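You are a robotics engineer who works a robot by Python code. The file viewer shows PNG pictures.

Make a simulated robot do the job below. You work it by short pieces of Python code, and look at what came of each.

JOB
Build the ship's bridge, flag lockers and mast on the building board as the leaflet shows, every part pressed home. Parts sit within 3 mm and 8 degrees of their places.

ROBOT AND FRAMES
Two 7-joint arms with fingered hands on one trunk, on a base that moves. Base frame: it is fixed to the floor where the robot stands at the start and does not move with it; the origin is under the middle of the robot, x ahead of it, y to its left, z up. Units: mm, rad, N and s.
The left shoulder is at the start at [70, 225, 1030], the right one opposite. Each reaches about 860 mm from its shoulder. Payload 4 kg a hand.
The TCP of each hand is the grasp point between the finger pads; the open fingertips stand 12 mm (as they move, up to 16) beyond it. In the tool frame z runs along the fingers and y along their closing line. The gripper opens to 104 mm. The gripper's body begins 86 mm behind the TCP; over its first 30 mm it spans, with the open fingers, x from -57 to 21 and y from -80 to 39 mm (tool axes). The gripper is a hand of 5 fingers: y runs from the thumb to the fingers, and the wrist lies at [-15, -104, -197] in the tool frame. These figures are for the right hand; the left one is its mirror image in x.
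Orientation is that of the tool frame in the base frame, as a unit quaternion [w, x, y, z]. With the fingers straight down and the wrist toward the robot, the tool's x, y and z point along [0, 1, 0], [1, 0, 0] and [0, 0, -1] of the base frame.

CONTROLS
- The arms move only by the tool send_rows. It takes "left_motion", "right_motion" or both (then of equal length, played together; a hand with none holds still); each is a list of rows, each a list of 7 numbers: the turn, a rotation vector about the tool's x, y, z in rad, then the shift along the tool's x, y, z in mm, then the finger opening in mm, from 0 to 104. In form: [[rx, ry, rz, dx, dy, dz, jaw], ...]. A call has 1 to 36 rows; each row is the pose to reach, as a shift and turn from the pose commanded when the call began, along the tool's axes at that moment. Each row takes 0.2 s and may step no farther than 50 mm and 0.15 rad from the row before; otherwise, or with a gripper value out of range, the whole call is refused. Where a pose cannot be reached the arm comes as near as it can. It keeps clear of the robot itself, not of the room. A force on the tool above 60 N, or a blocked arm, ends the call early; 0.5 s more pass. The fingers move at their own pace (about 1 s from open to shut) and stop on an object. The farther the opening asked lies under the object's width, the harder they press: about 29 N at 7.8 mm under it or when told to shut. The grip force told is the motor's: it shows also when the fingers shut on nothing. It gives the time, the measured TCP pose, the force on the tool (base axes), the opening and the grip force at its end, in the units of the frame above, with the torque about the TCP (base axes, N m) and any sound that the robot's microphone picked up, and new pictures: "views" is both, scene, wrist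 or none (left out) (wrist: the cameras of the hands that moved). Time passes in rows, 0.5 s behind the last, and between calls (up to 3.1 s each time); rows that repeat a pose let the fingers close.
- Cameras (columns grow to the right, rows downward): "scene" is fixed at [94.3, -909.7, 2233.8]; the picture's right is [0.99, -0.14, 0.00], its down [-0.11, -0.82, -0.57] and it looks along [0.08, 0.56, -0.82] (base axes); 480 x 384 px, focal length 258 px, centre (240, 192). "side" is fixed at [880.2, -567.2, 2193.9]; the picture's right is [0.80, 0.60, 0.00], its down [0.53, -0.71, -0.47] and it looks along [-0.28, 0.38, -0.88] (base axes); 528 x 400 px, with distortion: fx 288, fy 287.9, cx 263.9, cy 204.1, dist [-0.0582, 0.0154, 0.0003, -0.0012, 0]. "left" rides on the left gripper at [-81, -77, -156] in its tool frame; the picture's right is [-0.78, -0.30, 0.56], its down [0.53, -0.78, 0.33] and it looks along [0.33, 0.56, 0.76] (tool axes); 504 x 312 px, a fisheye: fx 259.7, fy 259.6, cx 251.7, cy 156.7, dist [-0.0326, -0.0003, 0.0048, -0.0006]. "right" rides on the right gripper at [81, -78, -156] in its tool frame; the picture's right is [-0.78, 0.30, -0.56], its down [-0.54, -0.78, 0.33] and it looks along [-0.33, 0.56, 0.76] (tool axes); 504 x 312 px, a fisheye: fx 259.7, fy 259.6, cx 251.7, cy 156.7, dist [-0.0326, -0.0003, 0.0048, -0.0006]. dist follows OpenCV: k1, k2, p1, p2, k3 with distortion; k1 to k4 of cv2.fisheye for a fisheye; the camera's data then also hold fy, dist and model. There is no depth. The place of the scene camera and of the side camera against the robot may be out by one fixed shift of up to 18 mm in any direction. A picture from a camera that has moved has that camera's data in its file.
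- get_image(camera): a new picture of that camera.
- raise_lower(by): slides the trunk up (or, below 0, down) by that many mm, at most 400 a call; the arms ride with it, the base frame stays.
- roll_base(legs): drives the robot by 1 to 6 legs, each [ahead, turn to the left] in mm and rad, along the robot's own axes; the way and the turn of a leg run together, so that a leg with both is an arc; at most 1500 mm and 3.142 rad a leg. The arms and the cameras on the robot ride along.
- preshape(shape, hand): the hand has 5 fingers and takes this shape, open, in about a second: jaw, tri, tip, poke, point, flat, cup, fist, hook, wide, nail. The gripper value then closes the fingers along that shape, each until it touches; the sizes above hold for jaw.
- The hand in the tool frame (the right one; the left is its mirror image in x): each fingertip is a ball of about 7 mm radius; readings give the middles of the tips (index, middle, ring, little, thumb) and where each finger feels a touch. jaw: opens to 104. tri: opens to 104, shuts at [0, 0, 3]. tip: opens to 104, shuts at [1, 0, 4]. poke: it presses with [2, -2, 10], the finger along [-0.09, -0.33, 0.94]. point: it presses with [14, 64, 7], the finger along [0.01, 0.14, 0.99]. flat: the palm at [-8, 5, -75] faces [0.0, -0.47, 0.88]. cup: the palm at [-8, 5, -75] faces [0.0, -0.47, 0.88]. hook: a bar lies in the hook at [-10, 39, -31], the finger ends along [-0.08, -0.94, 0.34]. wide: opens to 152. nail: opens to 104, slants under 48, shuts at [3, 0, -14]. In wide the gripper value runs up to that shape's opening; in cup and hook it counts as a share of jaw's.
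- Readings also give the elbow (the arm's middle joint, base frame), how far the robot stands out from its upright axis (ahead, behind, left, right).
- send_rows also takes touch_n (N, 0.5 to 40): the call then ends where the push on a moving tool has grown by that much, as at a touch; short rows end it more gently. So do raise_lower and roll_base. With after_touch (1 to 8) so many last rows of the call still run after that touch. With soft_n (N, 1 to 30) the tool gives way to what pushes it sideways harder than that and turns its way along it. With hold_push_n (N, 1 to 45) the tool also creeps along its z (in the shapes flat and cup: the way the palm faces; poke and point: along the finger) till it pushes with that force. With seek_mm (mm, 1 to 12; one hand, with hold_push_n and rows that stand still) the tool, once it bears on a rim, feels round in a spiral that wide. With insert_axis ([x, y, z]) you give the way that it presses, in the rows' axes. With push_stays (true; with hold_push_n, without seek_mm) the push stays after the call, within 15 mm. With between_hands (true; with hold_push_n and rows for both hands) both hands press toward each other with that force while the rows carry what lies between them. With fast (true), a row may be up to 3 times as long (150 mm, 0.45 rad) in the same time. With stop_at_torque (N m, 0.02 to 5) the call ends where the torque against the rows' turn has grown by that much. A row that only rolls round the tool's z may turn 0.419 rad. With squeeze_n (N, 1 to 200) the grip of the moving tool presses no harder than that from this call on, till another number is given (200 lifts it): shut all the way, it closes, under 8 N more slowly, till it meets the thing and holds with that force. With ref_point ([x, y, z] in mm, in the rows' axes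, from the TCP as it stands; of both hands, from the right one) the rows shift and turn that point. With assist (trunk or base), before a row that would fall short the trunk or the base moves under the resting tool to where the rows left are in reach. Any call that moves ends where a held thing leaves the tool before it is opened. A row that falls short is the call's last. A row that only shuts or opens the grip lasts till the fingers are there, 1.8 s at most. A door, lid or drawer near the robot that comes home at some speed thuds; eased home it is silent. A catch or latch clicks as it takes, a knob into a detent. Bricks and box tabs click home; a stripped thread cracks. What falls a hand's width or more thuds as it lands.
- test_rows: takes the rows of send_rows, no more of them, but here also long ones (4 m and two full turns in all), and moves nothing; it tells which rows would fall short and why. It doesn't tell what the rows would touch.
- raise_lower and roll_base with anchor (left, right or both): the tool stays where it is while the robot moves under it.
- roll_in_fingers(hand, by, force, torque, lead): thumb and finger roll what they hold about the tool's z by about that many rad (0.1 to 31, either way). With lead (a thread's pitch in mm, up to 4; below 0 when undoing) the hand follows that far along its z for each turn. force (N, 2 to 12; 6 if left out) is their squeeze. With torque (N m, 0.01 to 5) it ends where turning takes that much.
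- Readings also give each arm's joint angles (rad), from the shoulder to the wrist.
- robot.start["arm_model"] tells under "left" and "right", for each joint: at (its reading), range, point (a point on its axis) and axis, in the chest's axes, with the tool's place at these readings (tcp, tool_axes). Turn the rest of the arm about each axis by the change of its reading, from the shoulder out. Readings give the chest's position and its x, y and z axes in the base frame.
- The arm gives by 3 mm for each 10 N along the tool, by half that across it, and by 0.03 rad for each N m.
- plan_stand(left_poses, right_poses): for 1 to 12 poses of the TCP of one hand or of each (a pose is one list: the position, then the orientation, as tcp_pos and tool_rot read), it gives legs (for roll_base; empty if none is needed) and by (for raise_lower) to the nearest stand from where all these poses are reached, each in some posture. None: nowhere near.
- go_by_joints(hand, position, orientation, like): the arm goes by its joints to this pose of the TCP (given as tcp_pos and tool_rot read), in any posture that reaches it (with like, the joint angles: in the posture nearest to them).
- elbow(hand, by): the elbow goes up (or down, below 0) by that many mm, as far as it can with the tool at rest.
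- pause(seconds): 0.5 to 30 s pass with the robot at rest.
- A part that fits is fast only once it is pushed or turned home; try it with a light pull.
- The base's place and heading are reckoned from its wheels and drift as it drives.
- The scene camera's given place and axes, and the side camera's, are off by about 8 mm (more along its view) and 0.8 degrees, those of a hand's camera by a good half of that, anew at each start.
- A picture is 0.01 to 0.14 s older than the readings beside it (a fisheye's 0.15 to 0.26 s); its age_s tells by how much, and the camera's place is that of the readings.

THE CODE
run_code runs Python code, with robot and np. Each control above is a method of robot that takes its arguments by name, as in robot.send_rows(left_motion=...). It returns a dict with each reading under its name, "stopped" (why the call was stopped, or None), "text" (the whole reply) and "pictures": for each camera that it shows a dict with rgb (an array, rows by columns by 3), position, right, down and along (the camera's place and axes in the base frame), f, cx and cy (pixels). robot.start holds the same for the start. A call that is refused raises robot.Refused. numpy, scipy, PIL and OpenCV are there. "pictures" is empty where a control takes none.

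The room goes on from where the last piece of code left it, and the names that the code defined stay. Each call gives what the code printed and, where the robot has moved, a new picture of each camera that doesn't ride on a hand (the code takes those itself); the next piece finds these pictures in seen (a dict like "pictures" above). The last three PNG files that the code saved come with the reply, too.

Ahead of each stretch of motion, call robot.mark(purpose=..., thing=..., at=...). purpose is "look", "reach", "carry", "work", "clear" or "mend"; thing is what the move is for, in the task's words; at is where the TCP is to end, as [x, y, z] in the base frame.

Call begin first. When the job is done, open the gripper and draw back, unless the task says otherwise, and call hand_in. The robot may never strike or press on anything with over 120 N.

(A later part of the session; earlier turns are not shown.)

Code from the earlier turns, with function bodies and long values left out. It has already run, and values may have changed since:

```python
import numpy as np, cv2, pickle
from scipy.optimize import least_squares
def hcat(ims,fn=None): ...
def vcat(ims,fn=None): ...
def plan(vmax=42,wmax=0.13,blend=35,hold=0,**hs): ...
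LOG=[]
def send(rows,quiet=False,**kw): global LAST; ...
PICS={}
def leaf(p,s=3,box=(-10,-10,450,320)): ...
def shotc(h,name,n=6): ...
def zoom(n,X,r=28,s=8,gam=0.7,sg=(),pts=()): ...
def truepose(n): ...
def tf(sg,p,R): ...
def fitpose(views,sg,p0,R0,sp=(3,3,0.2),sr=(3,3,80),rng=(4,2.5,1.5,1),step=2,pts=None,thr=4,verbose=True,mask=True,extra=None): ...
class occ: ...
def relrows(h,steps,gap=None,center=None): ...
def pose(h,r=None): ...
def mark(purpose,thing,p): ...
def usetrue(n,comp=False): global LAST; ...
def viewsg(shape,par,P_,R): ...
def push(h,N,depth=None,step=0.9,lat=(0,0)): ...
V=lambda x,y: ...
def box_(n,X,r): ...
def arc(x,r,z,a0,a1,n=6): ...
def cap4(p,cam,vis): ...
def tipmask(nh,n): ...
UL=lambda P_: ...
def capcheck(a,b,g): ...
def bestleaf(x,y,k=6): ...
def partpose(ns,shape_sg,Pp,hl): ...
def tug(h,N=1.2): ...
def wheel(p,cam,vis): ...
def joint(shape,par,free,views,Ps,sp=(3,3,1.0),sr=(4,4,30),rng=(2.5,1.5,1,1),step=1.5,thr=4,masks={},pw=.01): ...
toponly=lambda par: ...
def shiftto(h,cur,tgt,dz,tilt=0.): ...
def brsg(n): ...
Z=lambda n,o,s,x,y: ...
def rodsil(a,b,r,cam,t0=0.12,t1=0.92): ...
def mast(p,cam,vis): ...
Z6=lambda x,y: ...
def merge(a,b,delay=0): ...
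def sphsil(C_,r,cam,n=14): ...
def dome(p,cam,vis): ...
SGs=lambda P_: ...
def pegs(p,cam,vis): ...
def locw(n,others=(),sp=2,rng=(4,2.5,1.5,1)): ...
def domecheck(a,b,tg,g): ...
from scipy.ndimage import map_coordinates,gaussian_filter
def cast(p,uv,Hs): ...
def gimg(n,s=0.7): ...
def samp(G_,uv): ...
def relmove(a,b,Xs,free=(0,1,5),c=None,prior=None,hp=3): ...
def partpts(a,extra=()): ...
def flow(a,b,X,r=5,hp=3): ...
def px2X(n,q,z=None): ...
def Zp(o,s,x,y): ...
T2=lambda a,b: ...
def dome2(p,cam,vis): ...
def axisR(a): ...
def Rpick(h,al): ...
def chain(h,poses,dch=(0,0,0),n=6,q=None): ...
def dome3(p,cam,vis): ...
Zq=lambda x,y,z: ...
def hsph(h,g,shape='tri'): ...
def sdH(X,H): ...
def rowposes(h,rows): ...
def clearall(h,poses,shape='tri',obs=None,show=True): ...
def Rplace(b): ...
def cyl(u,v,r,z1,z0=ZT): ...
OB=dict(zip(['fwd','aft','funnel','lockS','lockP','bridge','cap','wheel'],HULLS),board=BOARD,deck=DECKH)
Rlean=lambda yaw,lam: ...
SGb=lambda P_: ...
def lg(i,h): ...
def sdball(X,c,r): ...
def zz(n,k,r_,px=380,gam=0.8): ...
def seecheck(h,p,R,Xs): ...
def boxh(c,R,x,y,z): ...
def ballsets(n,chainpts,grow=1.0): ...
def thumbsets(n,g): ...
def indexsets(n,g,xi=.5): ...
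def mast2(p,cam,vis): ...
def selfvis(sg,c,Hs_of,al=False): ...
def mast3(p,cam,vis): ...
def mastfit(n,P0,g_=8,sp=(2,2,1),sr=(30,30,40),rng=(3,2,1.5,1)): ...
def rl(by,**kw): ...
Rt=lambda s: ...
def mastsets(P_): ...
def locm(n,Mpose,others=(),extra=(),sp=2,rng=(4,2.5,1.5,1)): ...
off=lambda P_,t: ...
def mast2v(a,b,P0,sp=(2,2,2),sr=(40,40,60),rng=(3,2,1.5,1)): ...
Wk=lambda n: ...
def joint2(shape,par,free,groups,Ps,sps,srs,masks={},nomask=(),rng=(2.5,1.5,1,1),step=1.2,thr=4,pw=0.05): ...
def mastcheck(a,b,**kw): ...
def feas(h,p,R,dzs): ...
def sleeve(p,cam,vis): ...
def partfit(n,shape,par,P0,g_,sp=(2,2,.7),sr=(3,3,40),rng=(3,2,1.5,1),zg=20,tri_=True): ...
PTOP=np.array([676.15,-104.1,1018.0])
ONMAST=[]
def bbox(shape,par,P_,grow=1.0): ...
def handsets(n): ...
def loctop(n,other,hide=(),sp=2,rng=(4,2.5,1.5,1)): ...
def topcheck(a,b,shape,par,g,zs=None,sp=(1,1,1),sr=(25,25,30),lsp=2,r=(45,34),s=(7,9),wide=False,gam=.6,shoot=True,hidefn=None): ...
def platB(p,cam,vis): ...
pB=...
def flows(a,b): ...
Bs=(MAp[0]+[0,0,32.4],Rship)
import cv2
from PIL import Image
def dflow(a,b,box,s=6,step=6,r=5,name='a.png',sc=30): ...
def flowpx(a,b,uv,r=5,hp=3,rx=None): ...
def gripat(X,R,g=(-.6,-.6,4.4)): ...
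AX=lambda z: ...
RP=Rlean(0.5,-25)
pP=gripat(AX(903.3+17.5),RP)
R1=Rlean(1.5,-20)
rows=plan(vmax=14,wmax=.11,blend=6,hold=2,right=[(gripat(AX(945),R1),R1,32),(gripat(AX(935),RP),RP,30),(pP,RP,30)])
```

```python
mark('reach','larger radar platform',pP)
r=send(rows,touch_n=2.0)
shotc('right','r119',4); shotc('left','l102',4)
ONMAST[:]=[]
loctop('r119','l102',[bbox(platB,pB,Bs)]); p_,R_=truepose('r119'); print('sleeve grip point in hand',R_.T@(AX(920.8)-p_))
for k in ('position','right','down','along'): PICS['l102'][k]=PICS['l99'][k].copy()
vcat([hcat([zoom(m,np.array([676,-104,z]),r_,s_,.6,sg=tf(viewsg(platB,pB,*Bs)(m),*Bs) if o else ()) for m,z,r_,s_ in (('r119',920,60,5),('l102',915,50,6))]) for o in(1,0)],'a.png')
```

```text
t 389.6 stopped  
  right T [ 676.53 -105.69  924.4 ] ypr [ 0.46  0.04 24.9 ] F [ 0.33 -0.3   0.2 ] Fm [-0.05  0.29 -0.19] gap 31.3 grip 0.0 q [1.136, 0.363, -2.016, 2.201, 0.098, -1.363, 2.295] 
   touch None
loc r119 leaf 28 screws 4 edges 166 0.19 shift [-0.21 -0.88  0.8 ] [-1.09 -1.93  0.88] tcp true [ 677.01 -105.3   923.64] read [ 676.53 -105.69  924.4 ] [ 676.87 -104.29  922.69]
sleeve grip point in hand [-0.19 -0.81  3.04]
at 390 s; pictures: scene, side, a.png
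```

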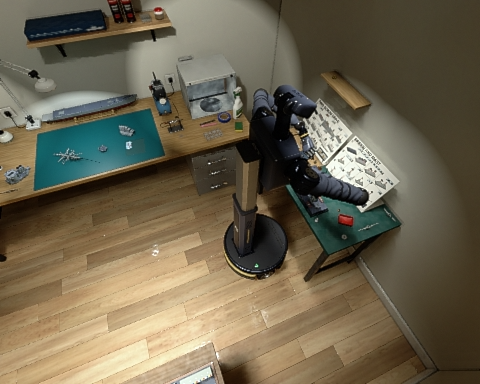

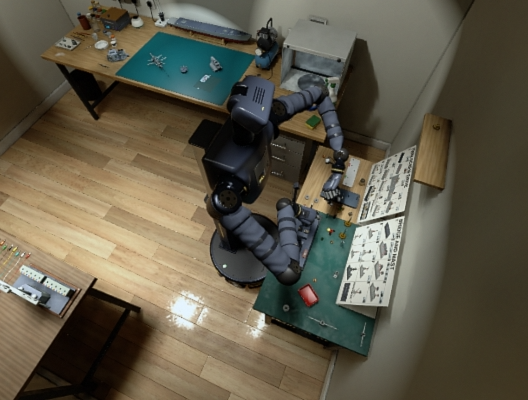

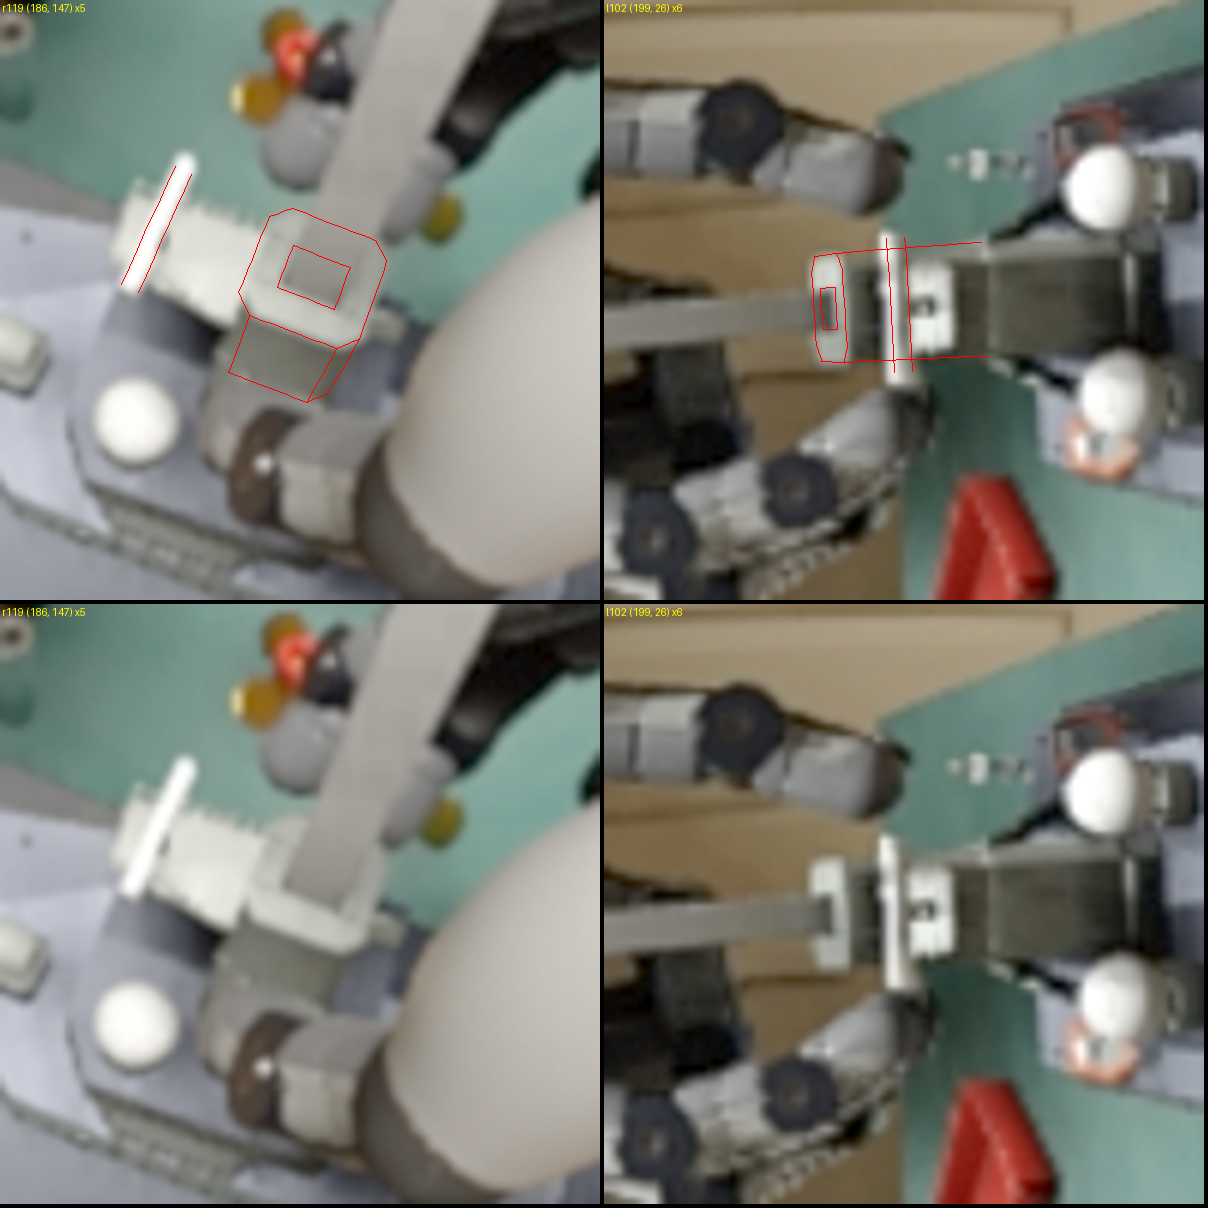

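```python
usetrue('r119')
r=send({'right_motion':[[0,0,0,0,0,0,0]]*2},squeeze_n=6)
```

```text
true r119 [ 677.01 -105.3   923.64] [ 0.56 -0.16 25.04]
t 391.3 stopped  
  right T [ 676.72 -105.75  924.8 ] ypr [ 0.46  0.04 24.9 ] F [ 0.1  -0.03  0.7 ] Fm [ 0.16 -0.24  0.57] gap 13.9 grip 4.0 q [1.136, 0.363, -2.016, 2.201, 0.099, -1.363, 2.295] 
   touch [[6.5, 8.6, 3.4], [-8.2, 8.2, 3.2], None, None, [0.3, -9.7, 2.6]]
at 391 s; pictures: scene, side
```

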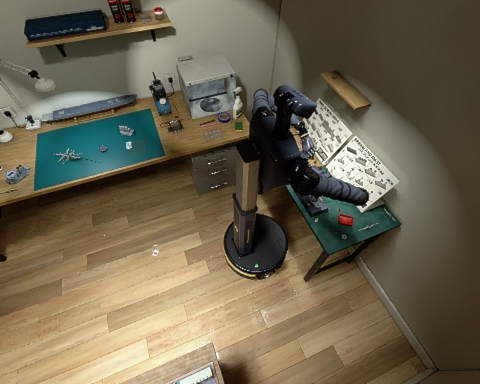

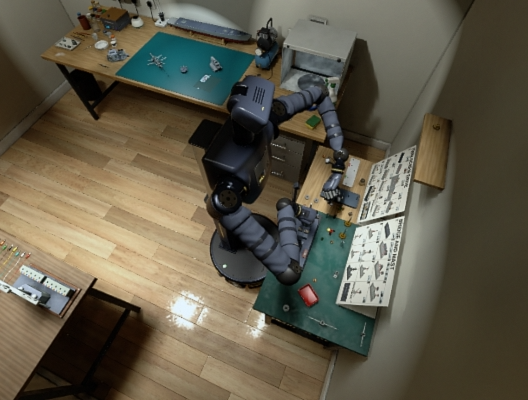

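```python
mark('work','larger radar platform',pose('right')[0]-[0,0,2])
r=push('right',3.8,depth=4.6,step=.65)
```

```text
t 393.6 stopped stopped in row 7 (right hand): the force on the tool changed by as much as was asked; the  
  right T [ 677.18 -104.83  923.4 ] ypr [ 0.56 -0.26 25.1 ] F [1.68 0.48 1.6 ] Fm  gap 13.9 grip 6.1 q [1.131, 0.365, -2.016, 2.197, 0.089, -1.36, 2.293] 
   touch [[7.1, 9.6, 5.5], [-8.8, 9.7, 5.0], None, None, [1.0, -9.9, 3.2]]
moved [ 0.46  0.91 -1.4 ]
at 394 s; pictures: scene, side
```

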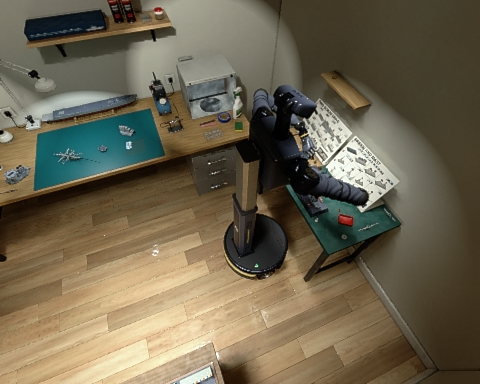

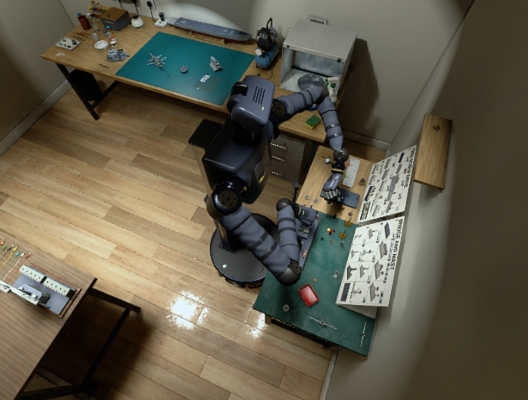

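```python
print(LOG[-1][:600])
import re
for i,t in enumerate(LOG):
    if 'heard' in t:
        L=t.split('\n'); f=[l for l in L if 'contact_force' in l or l.startswith('heard') or l.startswith('time')]
        print(i,[x.replace('_contact_force','') for x in f],[l[:60] for l in L if l.startswith('stopped')])
shotc('right','r120',4); shotc('left','l103',4)
for k in ('position','right','down','along'): PICS['l103'][k]=PICS['l99'][k].copy()
loctop('r120','l103',[bbox(platB,pB,Bs)])
vcat([hcat([zoom(m,np.array([676,-104,z]),r_,s_,.6,sg=tf(viewsg(platB,pB,*Bs)(m),*Bs) if o else ()) for m,z,r_,s_ in (('r120',920,60,5),('l103',910,30,10))]) for o in(1,0)],'a.png')
```

```text
time: 393.6
left_tcp_pos: [750.6, 190.5, 951.8]
left_tool_rot: [0.071, 0.905, -0.167, 0.384]
left_contact_force: [0.7, -0.5, 0.0]
left_moment: [0.03, 0.02, 0.0]
left_finger_gap: 28.7
left_grip_force: 0.0
left_shape: tip
left_fingertips: [[0.3, 21.9, 3.9], [7.7, -2.7, -48.1], [25.0, -6.7, -56.1], [36.0, -8.0, -62.1], [0.0, -23.3, 2.8]]
left_joint angles: [1.012, 1.145, -1.592, 1.944, -0.937, 0.508, 0.771]
left_elbow: [426.1, 487.5, 1226.7]
right_tcp_pos: [680.3, 76.2, 923.4]
right_tool_rot: [-0.172, 0.589, 0.779, 0.133]
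right_contact_force: [1.5, 0.9, 1.6]
right_moment: [0.05, -0.01, 0.0]
right
7 ['time: 28.1', 'left: [0.5, 0.2, -0.5]', 'right: [2.3, -0.4, 17.1]', 'heard: snap'] []
17 ['time: 48.6', 'left: [-0.2, 0.6, 0.3]', 'right: [-0.1, 0.8, 0.8]', 'heard: snap'] ['stopped in row 7 (right hand): the force on the tool changed']
18 ['time: 49.4', 'left: [-0.1, -0.1, -0.1]', 'right: [-0.3, 0.1, 1.2]', 'heard: pop'] []
19 ['time: 51.9', 'left: [0.6, 0.0, 0.3]', 'right: [0.3, -1.1, 0.3]', 'heard: snap'] ['stopped in row 9 (right hand): the force on the tool changed']
29 ['time: 73.9', 'left: [-0.6, -0.5, -0.4]', 'right: [-0.7, 0.0, 0.8]', 'heard: snap'] ['stopped in row 7 (right hand): the force on the tool changed']
34 ['time: 83.9', 'left: [-5.9, 5.1, 15.9]', 'right: [-0.1, -0.6, -0.8]', 'heard: snap'] []
42 ['time: 100.7', 'left: [-0.7, 0.3, 0.4]', 'right: [1.8, 3.6, -1.2]', 'heard: snap'] ['stopped in row 8 (right hand): the force on the tool changed']
52 ['time: 121.3', 'left: [0.5, 0.0, -0.3]', 'right: [-0.6, -0.1, 4.3]', 'heard: snap'] []
62 ['time: 140.1', 'left: [0.1, -0.4, 1.0]', 'right: [1.6, 0.5, 2.0]', 'heard: snap'] ['stopped in row 8 (right hand): the force on the tool changed']
66 ['time: 149.2', 'left: [2.8, -1.2, -0.6]', 'right: [0.2, -0.8, -0.3]', 'heard: snap'] ['stopped in row 6 (left hand): the force on the tool changed ']
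69 ['time: 151.9', 'left: [0.3, 0.2, 0.6]', 'right: [-0.2, 0.0, 0.4]', 'heard: pop'] []
80 ['time: 171.5', 'left: [1.8, 0.2, 3.7]', 'right: [0.3, -0.3, 0.2]', 'heard: snap'] []
89 ['time: 192.9', 'left: [0.7, -2.2, -1.1]', 'right: [-0.3, -0.2, 0.8]', 'heard: snap'] ['stopped in row 9 (left hand): the force on the tool changed ']
98 ['time: 213.1', 'left: [-0.3, -0.7, 0.3]', 'right: [0.1, 0.7, 0.5]', 'heard: snap'] ['stopped in row 7 (left hand): the force on the tool changed ']
99 ['time: 213.9', 'left: [0.5, 0.0, -0.4]', 'right: [0.0, 0.1, 0.6]', 'heard: pop'] []
104 ['time: 224.1', 'left: [-0.4, -3.9, 1.4]', 'right: [-0.5, 0.0, -0.5]', 'heard: snap'] ['stopped in row 9 (left hand): the force on the tool changed ']
110 ['time: 239.1', 'left: [0.1, 0.2, 1.0]', 'right: [-0.1, -0.6, -0.7]', 'heard: snap'] ['stopped in row 6 (left hand): the force on the tool changed ']
111 ['time: 240.0', 'left: [-1.3, -1.4, 0.0]', 'right: [0.3, 0.2, -0.3]', 'heard: pop'] []
117 ['time: 252.2', 'left: [-0.4, 0.4, 0.8]', 'right: [1.0, 0.7, 0.7]', 'heard: snap'] ['stopped in row 3 (left hand): the force on the tool changed ']
125 ['time: 270.2', 'left: [-0.1, 0.8, 0.0]', 'right: [-0.3, -1.1, 1.3]', 'heard: pop'] ['stopped in row 5 (right hand): the force on the tool changed']
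133 ['time: 295.6', 'left: [-0.9, 0.5, -0.2]', 'right: [-0.1, -0.6, 2.0]', 'heard: snap'] ['stopped in row 11 (right hand): the force on the tool change']
141 ['time: 313.0', 'left: [0.3, 0.1, -0.8]', 'right: [-0.4, -0.5, 0.7]', 'heard: snap'] ['stopped in row 14 (right hand): the force on the tool change']
147 ['time: 328.4', 'left: [0.5, 0.8, -0.2]', 'right: [0.9, 2.6, 1.8]', 'heard: snap'] ['stopped in row 12 (right hand): the force on the tool change']
155 ['time: 353.5', 'left: [0.9, 0.1, 1.7]', 'right: [-0.9, -0.2, 0.2]', 'heard: snap'] ['stopped in row 12 (left hand): the force on the tool changed']
164 ['time: 381.4', 'left: [-0.3, 0.1, 0.3]', 'right: [-0.4, -0.3, -0.5]', 'heard: pop'] []
loc r120 leaf 28 screws 4 edges 175 0.17 shift [-1.34 -1.12 -0.91] [-0.98 -0.73  1.21] tcp true [ 676.95 -104.71  921.5 ] read [ 677.18 -104.83  923.4 ] [ 678.15 -103.49  922.34]
at 394 s; pictures: a.png
```

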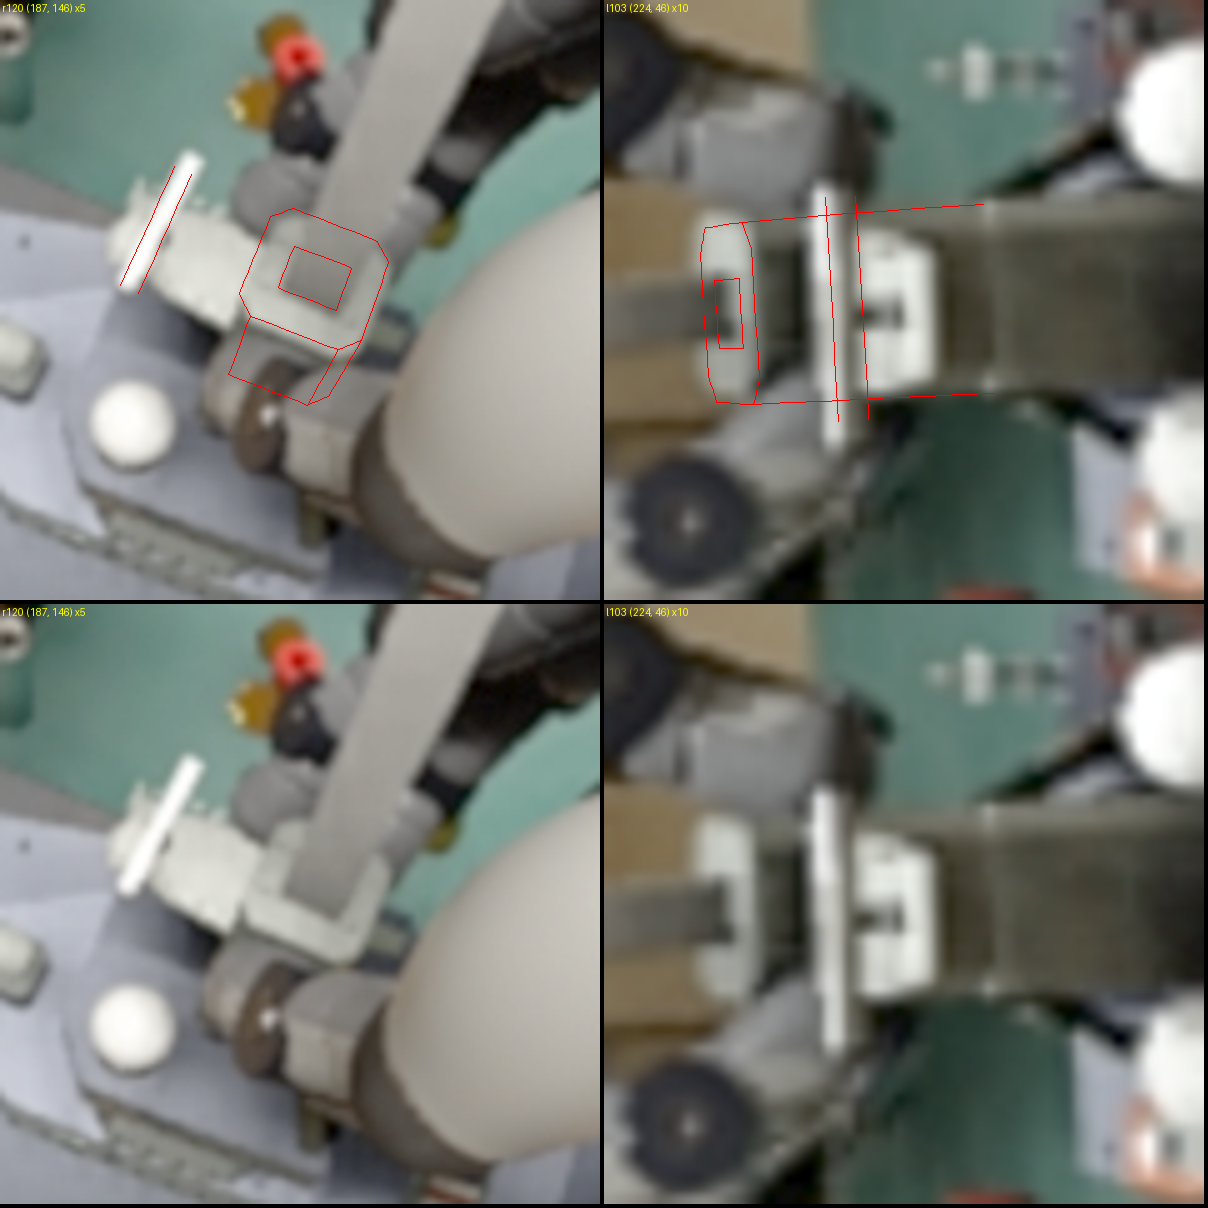

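```python
for a,b in (('r119','l102'),('r120','l103')):
    loctop(b,a,[bbox(platB,pB,Bs)])
    with occ(a,*thumbsets(a,PICS[a]['gap'])):
        with occ(b,*handsets(a)[:1],*handsets(a)[3:4]): P_=fitpose([a,b],viewsg(platB,pB,*Bs),*Bs,sp=(1,1,1),sr=(25,25,30),rng=(2.5,1.5,1,1),step=.8,mask=False,thr=3)
    print(off(P_,Bs))
for k,uv,r,rx in (('ovalP',(327,58),5,5),('ovalS',(327,91),6,6),('win',(308,75),18,3),('bridge foot',(341,87),6,3),('domeP',(281,58),7,7),('domeS',(283,92),7,7),('tray',(262,115),10,10),('lamp',(347,75),7,7),('radar',(251,77),8,5)):
    print('  %14s'%k,*flowpx('l102','l103',uv,r,3,rx))
print([l for l in LOG[-1].split('\n') if l.startswith('stopped')])
```

```text
loc l102 leaf 8 screws 8 edges 196 0.19 shift [-2.19 -0.09  0.99] [ 4.32 -0.08  0.68] tcp true [772.99 -12.49 952.66] read [775.01 -12.87 951.9 ] [775.06 -12.72 952.39]
pose [ 676.35 -103.1   904.26] ypr [-0.43 -0.73  2.81] d [  0.17   1.     0.96  48.88 -13.17   6.23] sd [0.12 0.12 0.1  4.69 4.97 6.79] [(205, 0.19), (127, 0.33)]
(array([0.17, 1.  , 0.96]), array([ 2.8 , -0.75,  0.36]))
loc l103 leaf 8 screws 8 edges 195 0.2 shift [-2.3  -0.1   0.53] [ 3.94 -0.09  1.39] tcp true [772.97 -12.47 952.17] read [774.99 -12.96 951.8 ] [775.02 -12.73 952.29]
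pose [ 675.31 -101.65  902.68] ypr [-3.64  0.7   6.57] d [ -0.87   2.45  -0.62 115.11   7.79 -50.8 ] sd [0.12 0.14 0.11 5.74 5.03 6.67] [(210, 0.18), (131, 0.26)]
(array([-0.87,  2.45, -0.62]), array([ 6.6 ,  0.45, -2.91]))
           ovalP [-0.14 -0.48] [0.34 0.25]
           ovalS [-0.39 -0.03] [0.19 0.13]
             win [-0.29  0.46] [0.09 0.11]
     bridge foot [-0.37  0.09] [0.08 0.11]
           domeP [-0.21 -0.17] [0.11 0.12]
           domeS [-0.58 -0.34] [0.1 0.1]
            tray [-0.12 -0.08] [0.03 0.06]
            lamp [-0.25 -0.03] [0.1  0.07]
           radar [-0.42  0.55] [0.09 0.11]
["stopped in row 7 (right hand): the force on the tool changed by as much as was asked; the commanded pose now lies on the row's line, as far along as the tool got"]
at 394 s; pictures: none, as the robot has not moved
```

```python
usetrue('r120')
r=push('right',4.2,depth=7.2,step=.65,lat=(0.4,0))
```

```text
true r120 [ 676.95 -104.71  921.5 ] [ 0.63 -0.36 25.12]
t 395.5 stopped stopped in row 7 (right hand): the force on the tool changed by as much as was asked; the  
  right T [ 677.47 -104.91  923.4 ] ypr [ 0.62 -0.39 25.34] F [ 0.43 -0.32  2.4 ] Fm  gap 12.9 grip 5.4 q [1.127, 0.368, -2.014, 2.197, 0.082, -1.358, 2.293] 
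   touch [[7.7, 8.6, 5.4], [-9.2, 7.8, 4.4], None, None, [1.6, -9.3, 3.3]]
moved [ 0.52 -0.21  1.9 ]
at 396 s; pictures: scene, side
```

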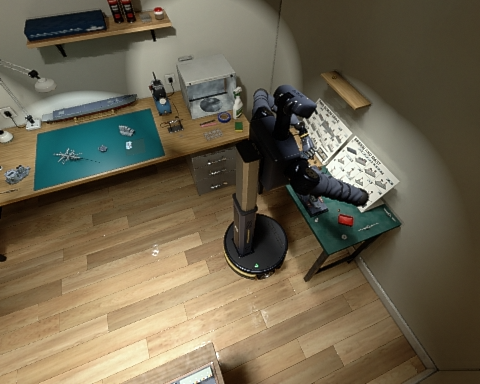

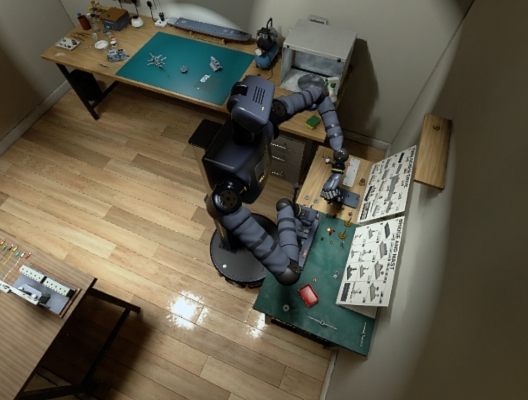

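```python
import os,glob
print(sorted([(os.path.basename(f),os.path.getsize(f)) for f in glob.glob('*.png')]))
print(os.getcwd())
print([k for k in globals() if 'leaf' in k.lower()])
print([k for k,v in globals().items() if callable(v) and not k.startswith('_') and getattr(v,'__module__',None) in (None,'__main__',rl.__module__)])
```

```text
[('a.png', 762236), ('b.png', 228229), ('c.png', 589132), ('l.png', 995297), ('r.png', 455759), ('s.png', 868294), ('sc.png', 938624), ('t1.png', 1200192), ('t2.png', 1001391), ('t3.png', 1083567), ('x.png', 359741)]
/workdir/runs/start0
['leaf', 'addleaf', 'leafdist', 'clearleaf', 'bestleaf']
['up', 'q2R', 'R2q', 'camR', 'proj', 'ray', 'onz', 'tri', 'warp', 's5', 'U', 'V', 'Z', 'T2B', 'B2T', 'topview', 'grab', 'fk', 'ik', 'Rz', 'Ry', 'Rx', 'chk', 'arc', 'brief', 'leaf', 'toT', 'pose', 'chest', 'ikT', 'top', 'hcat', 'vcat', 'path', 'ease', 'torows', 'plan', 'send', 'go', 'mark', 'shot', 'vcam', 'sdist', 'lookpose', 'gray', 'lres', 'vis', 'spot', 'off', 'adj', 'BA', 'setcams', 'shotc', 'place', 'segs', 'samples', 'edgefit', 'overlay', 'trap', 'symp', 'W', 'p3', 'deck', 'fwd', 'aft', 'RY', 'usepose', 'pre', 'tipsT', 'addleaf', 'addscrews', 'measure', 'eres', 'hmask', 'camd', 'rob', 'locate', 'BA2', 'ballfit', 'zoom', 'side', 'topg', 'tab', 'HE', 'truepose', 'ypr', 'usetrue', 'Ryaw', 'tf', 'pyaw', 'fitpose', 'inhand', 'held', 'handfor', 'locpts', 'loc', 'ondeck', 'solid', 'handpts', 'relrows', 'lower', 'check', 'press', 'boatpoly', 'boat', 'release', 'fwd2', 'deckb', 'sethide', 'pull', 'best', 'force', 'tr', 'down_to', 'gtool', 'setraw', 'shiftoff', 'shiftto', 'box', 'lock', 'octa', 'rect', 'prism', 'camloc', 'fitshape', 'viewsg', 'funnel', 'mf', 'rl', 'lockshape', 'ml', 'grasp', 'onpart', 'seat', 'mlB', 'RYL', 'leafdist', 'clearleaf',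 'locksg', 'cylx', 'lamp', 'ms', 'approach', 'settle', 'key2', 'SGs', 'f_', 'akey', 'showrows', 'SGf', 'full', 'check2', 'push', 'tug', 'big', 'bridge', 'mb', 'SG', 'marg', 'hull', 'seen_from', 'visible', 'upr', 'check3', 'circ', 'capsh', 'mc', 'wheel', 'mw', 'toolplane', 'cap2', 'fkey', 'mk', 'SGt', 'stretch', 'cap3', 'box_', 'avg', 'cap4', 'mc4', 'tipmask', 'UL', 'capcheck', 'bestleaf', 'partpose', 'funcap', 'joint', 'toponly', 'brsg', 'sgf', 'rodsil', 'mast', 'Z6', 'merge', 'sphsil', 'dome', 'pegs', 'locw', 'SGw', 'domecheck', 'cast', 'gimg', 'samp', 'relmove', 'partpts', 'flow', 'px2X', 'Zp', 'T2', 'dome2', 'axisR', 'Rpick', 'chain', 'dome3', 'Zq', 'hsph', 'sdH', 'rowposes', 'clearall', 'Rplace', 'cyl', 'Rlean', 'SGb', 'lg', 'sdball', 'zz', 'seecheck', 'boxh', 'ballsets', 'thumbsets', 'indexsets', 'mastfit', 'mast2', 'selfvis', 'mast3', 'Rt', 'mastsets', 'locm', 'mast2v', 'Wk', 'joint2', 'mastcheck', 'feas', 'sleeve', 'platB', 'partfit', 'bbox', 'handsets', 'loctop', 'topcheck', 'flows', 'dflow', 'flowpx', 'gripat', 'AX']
at 396 s; pictures: none, as the robot has not moved
```

```python
Image.open('l.png').save('b.png'); Image.open('t1.png').save('c.png')
print(Image.open('l.png').size,Image.open('t1.png').size,Image.open('t2.png').size,Image.open('t3.png').size,Image.open('x.png').size)
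```

```text
(1512, 936) (1690, 858) (1680, 923) (1540, 1295) (806, 499)
at 396 s; pictures: b.png, c.png
```

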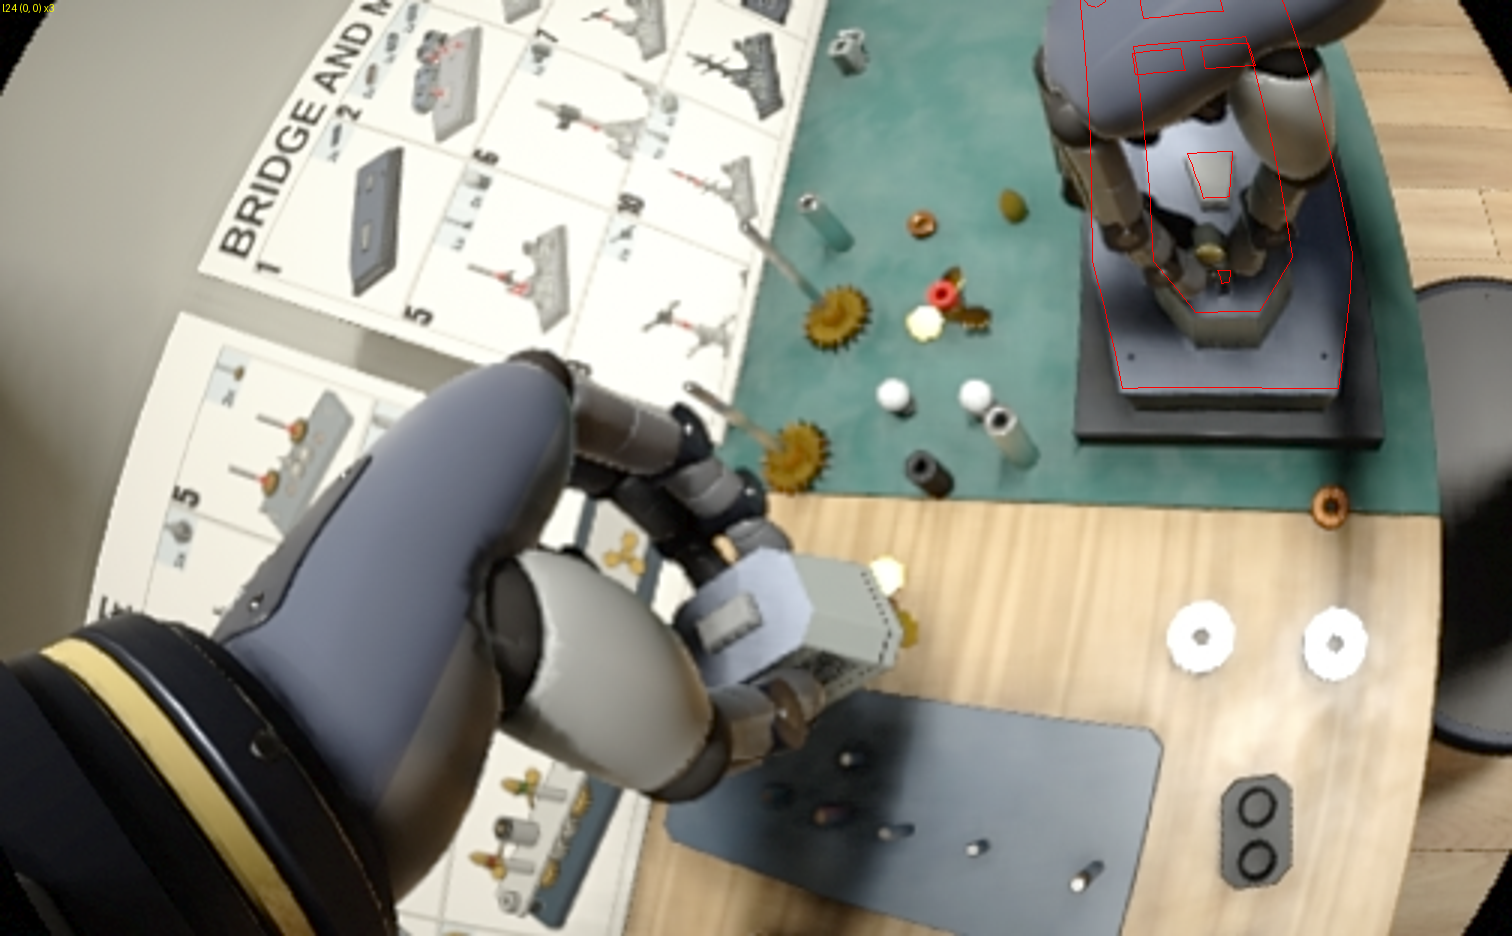

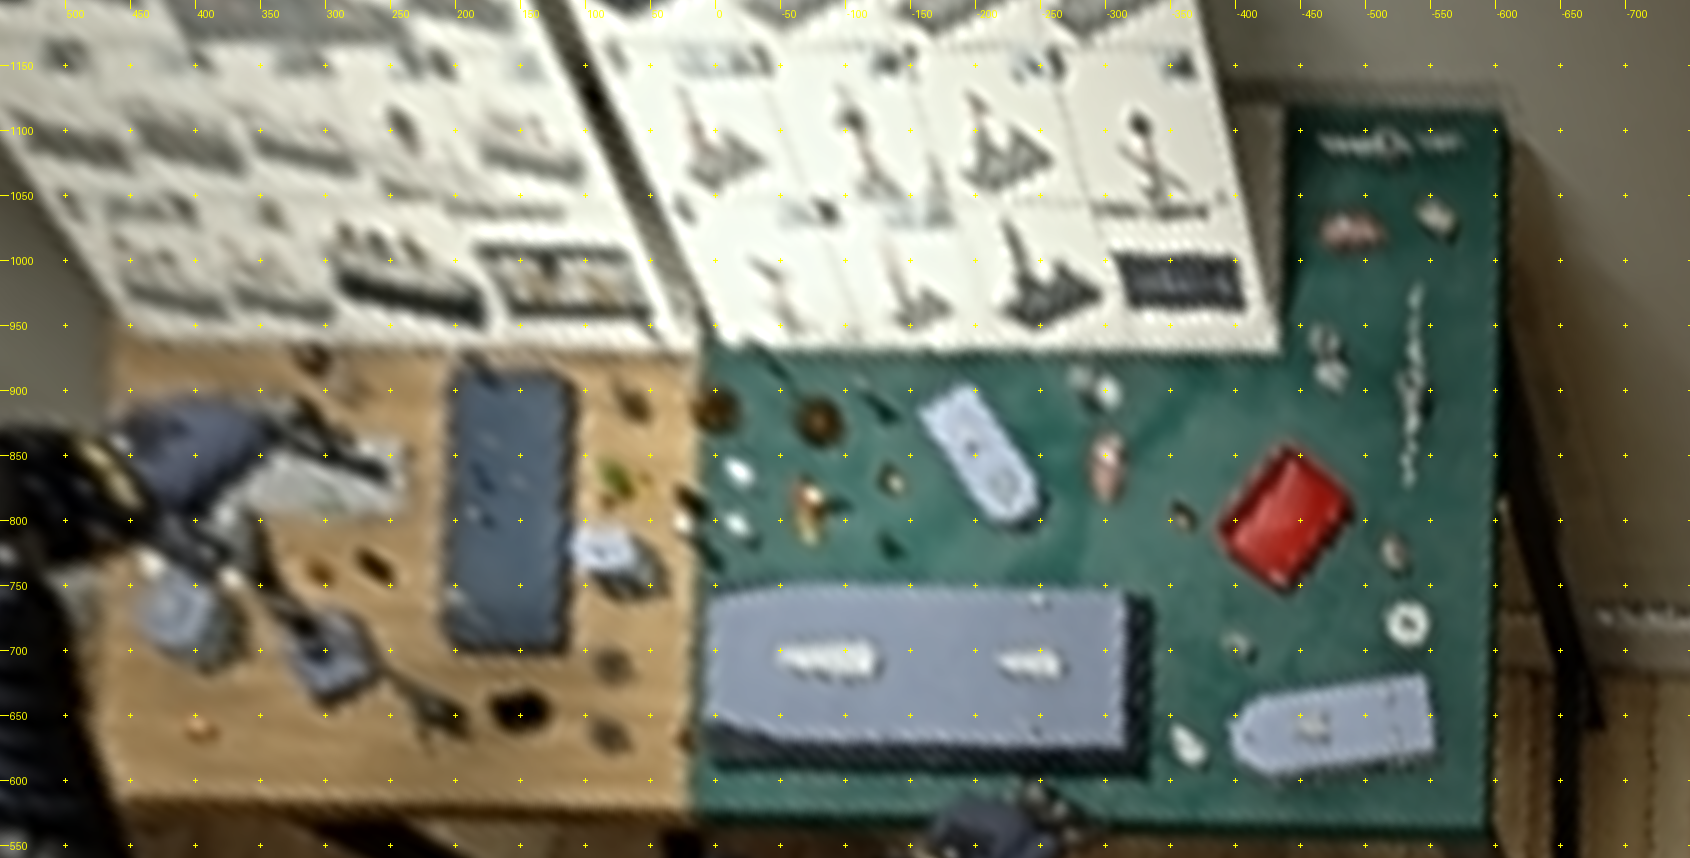

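```python
print(Image.open('l.png').size)
def panel(box,k=5,s=7):
    x,y=box[0]+box[2]/2,box[1]+box[3]/2; bl=bestleaf(x,y,k); print(box,bl)
    return bl
for bx in ((112,120,108,95),(218,120,108,95),(324,120,108,95),(218,210,108,95),(112,210,108,95),(5,210,108,95),(324,210,108,95)): panel(bx)
im=leaf(PICS['r120'],3); (im if isinstance(im,Image.Image) else Image.fromarray(im)).save('a.png')
```

```text
(1512, 936)
(112, 120, 108, 95) [(1.06, 'l2'), (0.74, 'l3'), (0.63, 'r12'), (0.63, 'r11'), (0.63, 'r10')]
(218, 120, 108, 95) [(1.0, 'l4'), (0.86, 'l3'), (0.78, 'l6'), (0.54, 'r1'), (0.52, 'r32')]
(324, 120, 108, 95) [(1.46, 'r16'), (1.1, 'l4'), (0.61, 'l5'), (0.59, 'l6'), (0.55, 'r33')]
(218, 210, 108, 95) [(0.78, 'l4'), (0.61, 'l3'), (0.61, 'l20'), (0.61, 'l19'), (0.61, 'l18')]
(112, 210, 108, 95) [(0.87, 'l2'), (0.6, 'l44'), (0.6, 'l43'), (0.59, 'l42'), (0.58, 'r8')]
(5, 210, 108, 95) [(0.79, 'l2'), (0.77, 'r75'), (0.77, 'r74'), (0.77, 'r73'), (0.61, 'r5')]
(324, 210, 108, 95) [(1.18, 'r17'), (1.12, 'r18'), (0.88, 'l4'), (0.71, 'r16'), (0.64, 'l6')]
at 396 s; pictures: a.png
```

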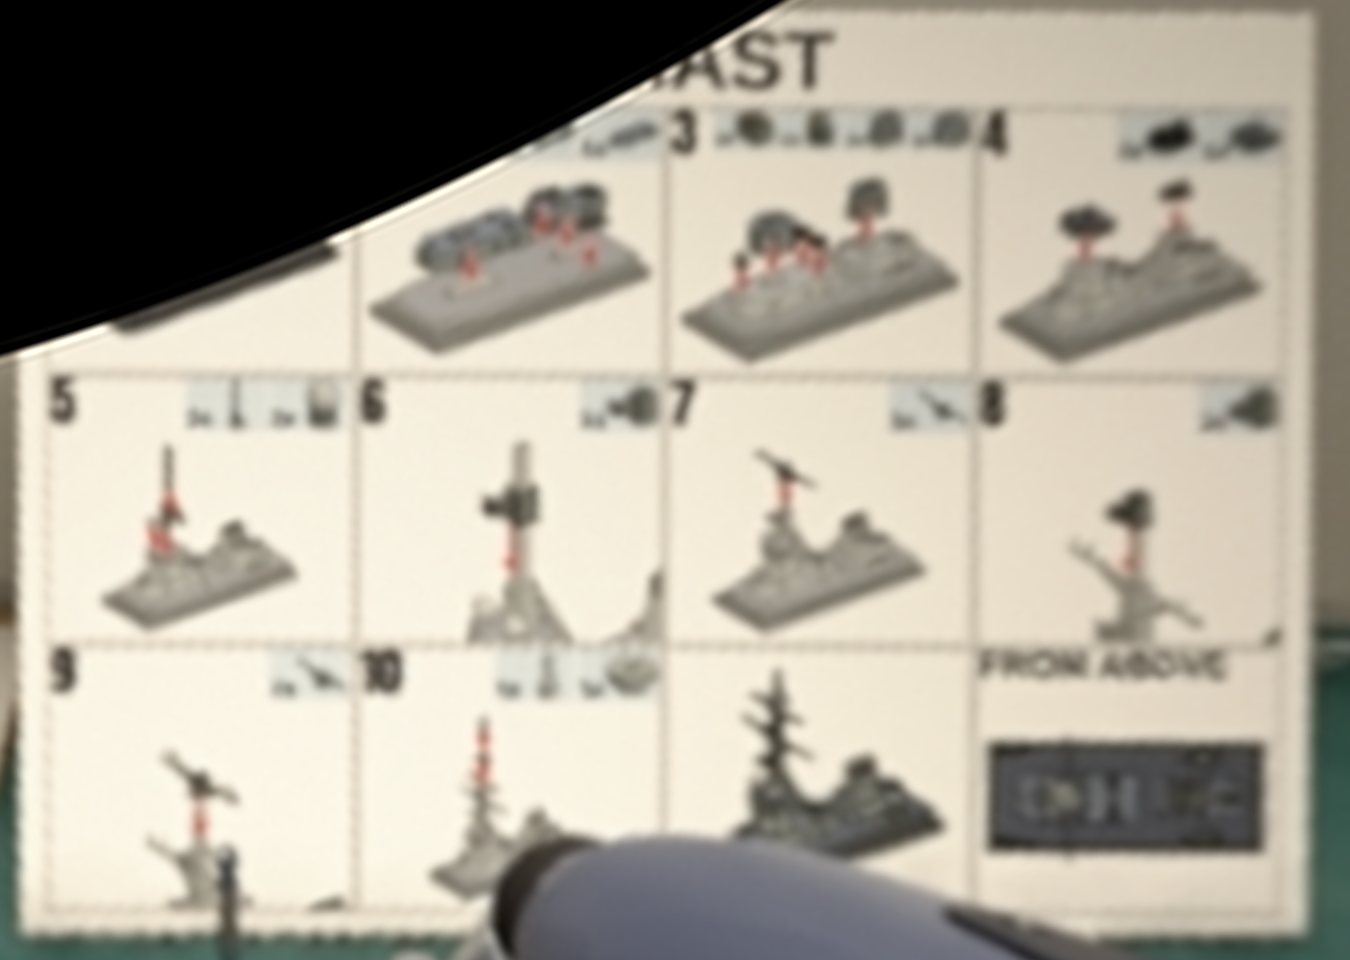

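```python
def asim(im): return im if isinstance(im,Image.Image) else Image.fromarray(im)
ims=[asim(leaf(PICS[n],7,bx)) for n,bx in (('l2',(105,112,112,98)),('r16',(312,112,112,98)))]
im2=[asim(leaf(PICS[n],7,bx)) for n,bx in (('l4',(208,112,112,98)),('l4',(208,203,112,98)))]
vcat([hcat(ims),hcat(im2)],'a.png')
```

```text
at 396 s; pictures: a.png
```

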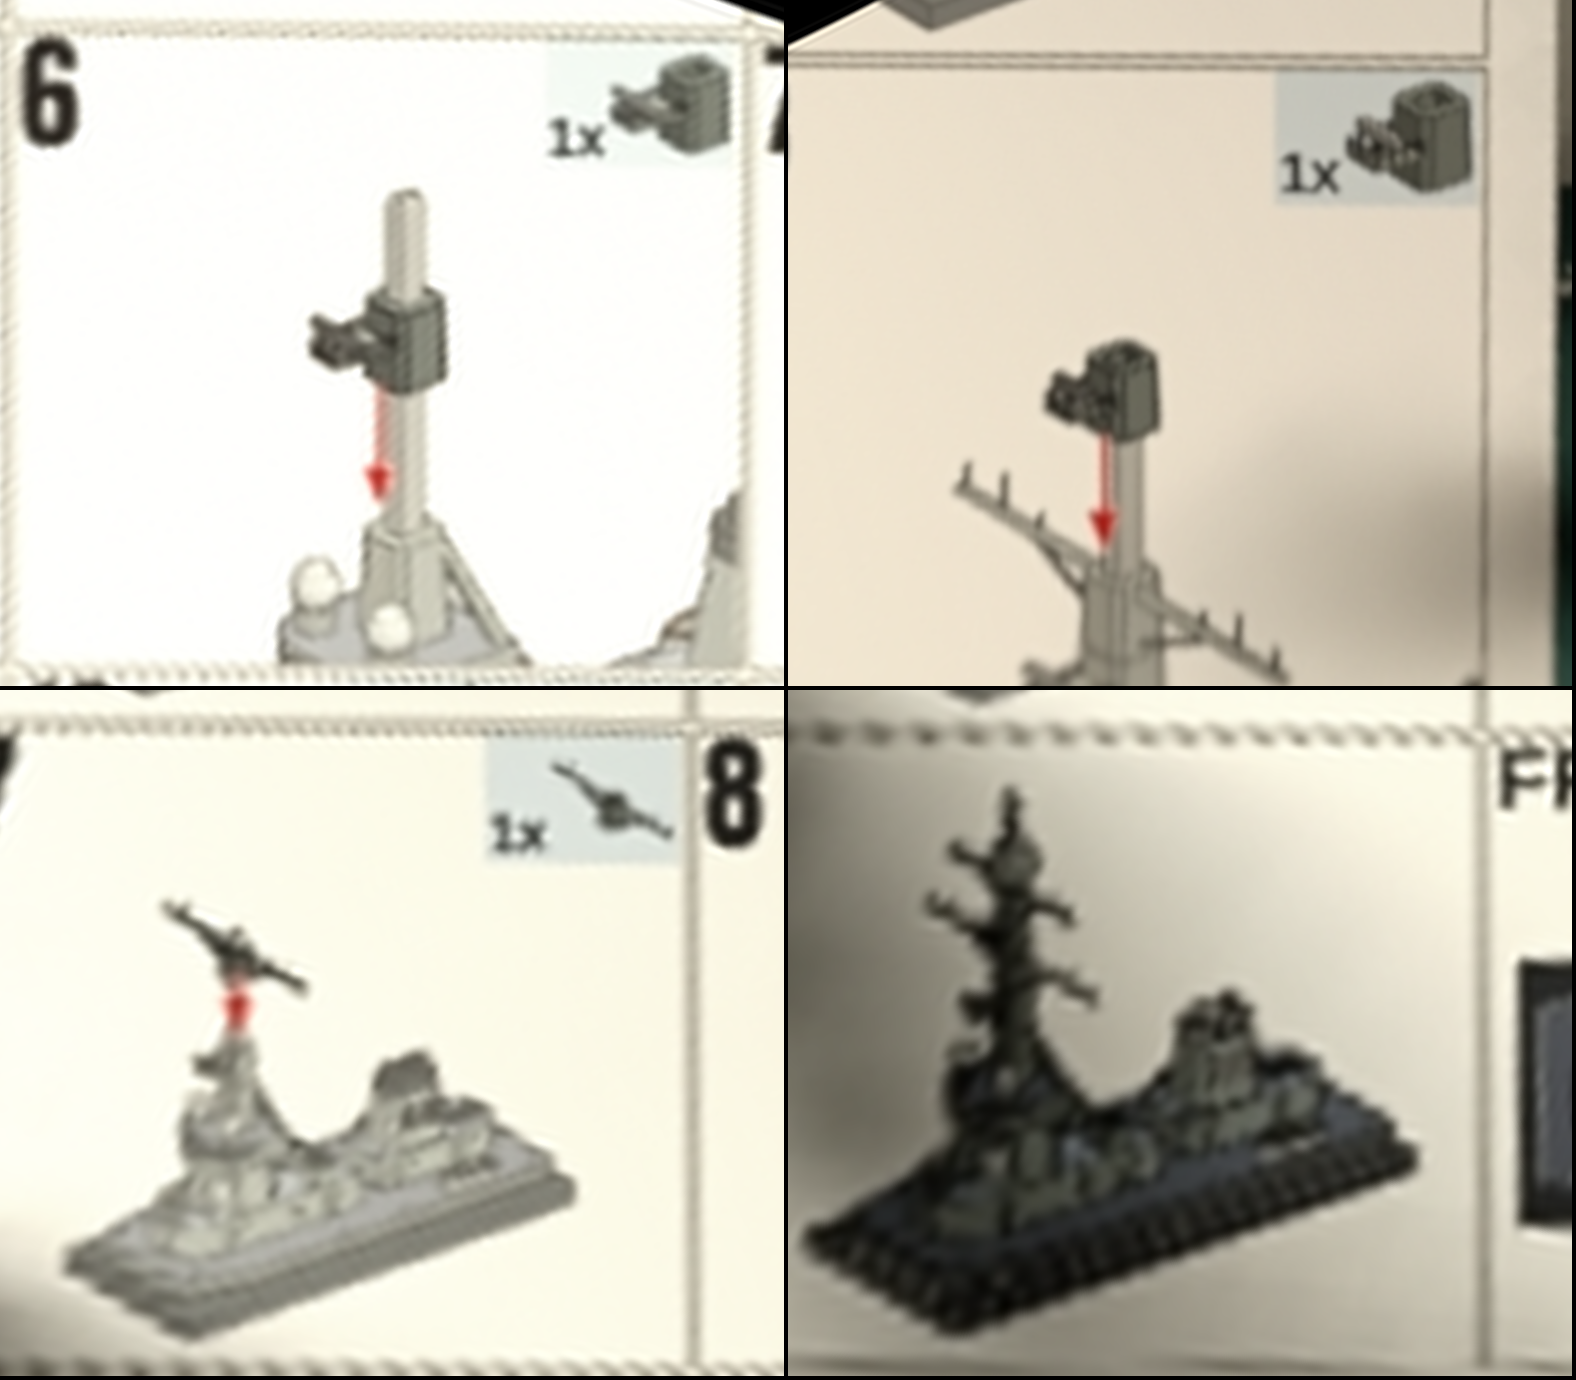

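```python
shotc('left','l104',4); shotc('right','r121',4)
r=send(relrows('right',[([0,0,z],None) for z in (1,2,3,3.5,3.5)]),touch_n=4.5)
shotc('left','l105',4); shotc('right','r122',4)
for n in ('l104','l105'):
    for k in ('position','right','down','along'): PICS[n][k]=PICS['l103'][k].copy()
PX=(('ovalS',(327,91),6,6),('win',(308,75),18,3),('bridge foot',(341,87),6,3),('domeP',(281,58),7,7),('domeS',(283,92),7,7),('tray',(262,115),10,10),('lamp',(347,75),7,7),('radar',(251,77),8,5))
for k,uv,r_,rx in PX: print('  %14s'%k,*flowpx('l104','l105',uv,r_,3,rx))
vcat([hcat([zoom(m,np.array([676,-104,900]),55,9,.6) for m in ('l104','l105')])],'a.png')
```

```text
t 396.7 stopped  
  right T [ 678.32 -104.83  925.8 ] ypr [ 0.64 -0.3  25.27] F [-0.04  0.22  0.1 ] Fm  gap 13.4 grip 4.1 q [1.129, 0.37, -2.009, 2.204, 0.089, -1.363, 2.288] 
   touch [[6.0, 7.6, 5.1], [-9.2, 8.1, 4.4], None, None, [-0.5, -11.1, 2.9]]
           ovalS [-0.15 -0.06] [0.41 0.27]
             win [-1.66 -0.13] [0.09 0.1 ]
     bridge foot [ 0.35 -0.29] [0.12 0.17]
           domeP [-1.33 -0.45] [0.11 0.12]
           domeS [-2.1  -0.83] [0.14 0.18]
            tray [0.12 0.16] [0.02 0.05]
            lamp [ 0.3  -0.08] [0.08 0.06]
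           radar [-2.07 -1.77] [0.11 0.15]
at 397 s; pictures: scene, side, a.png
```

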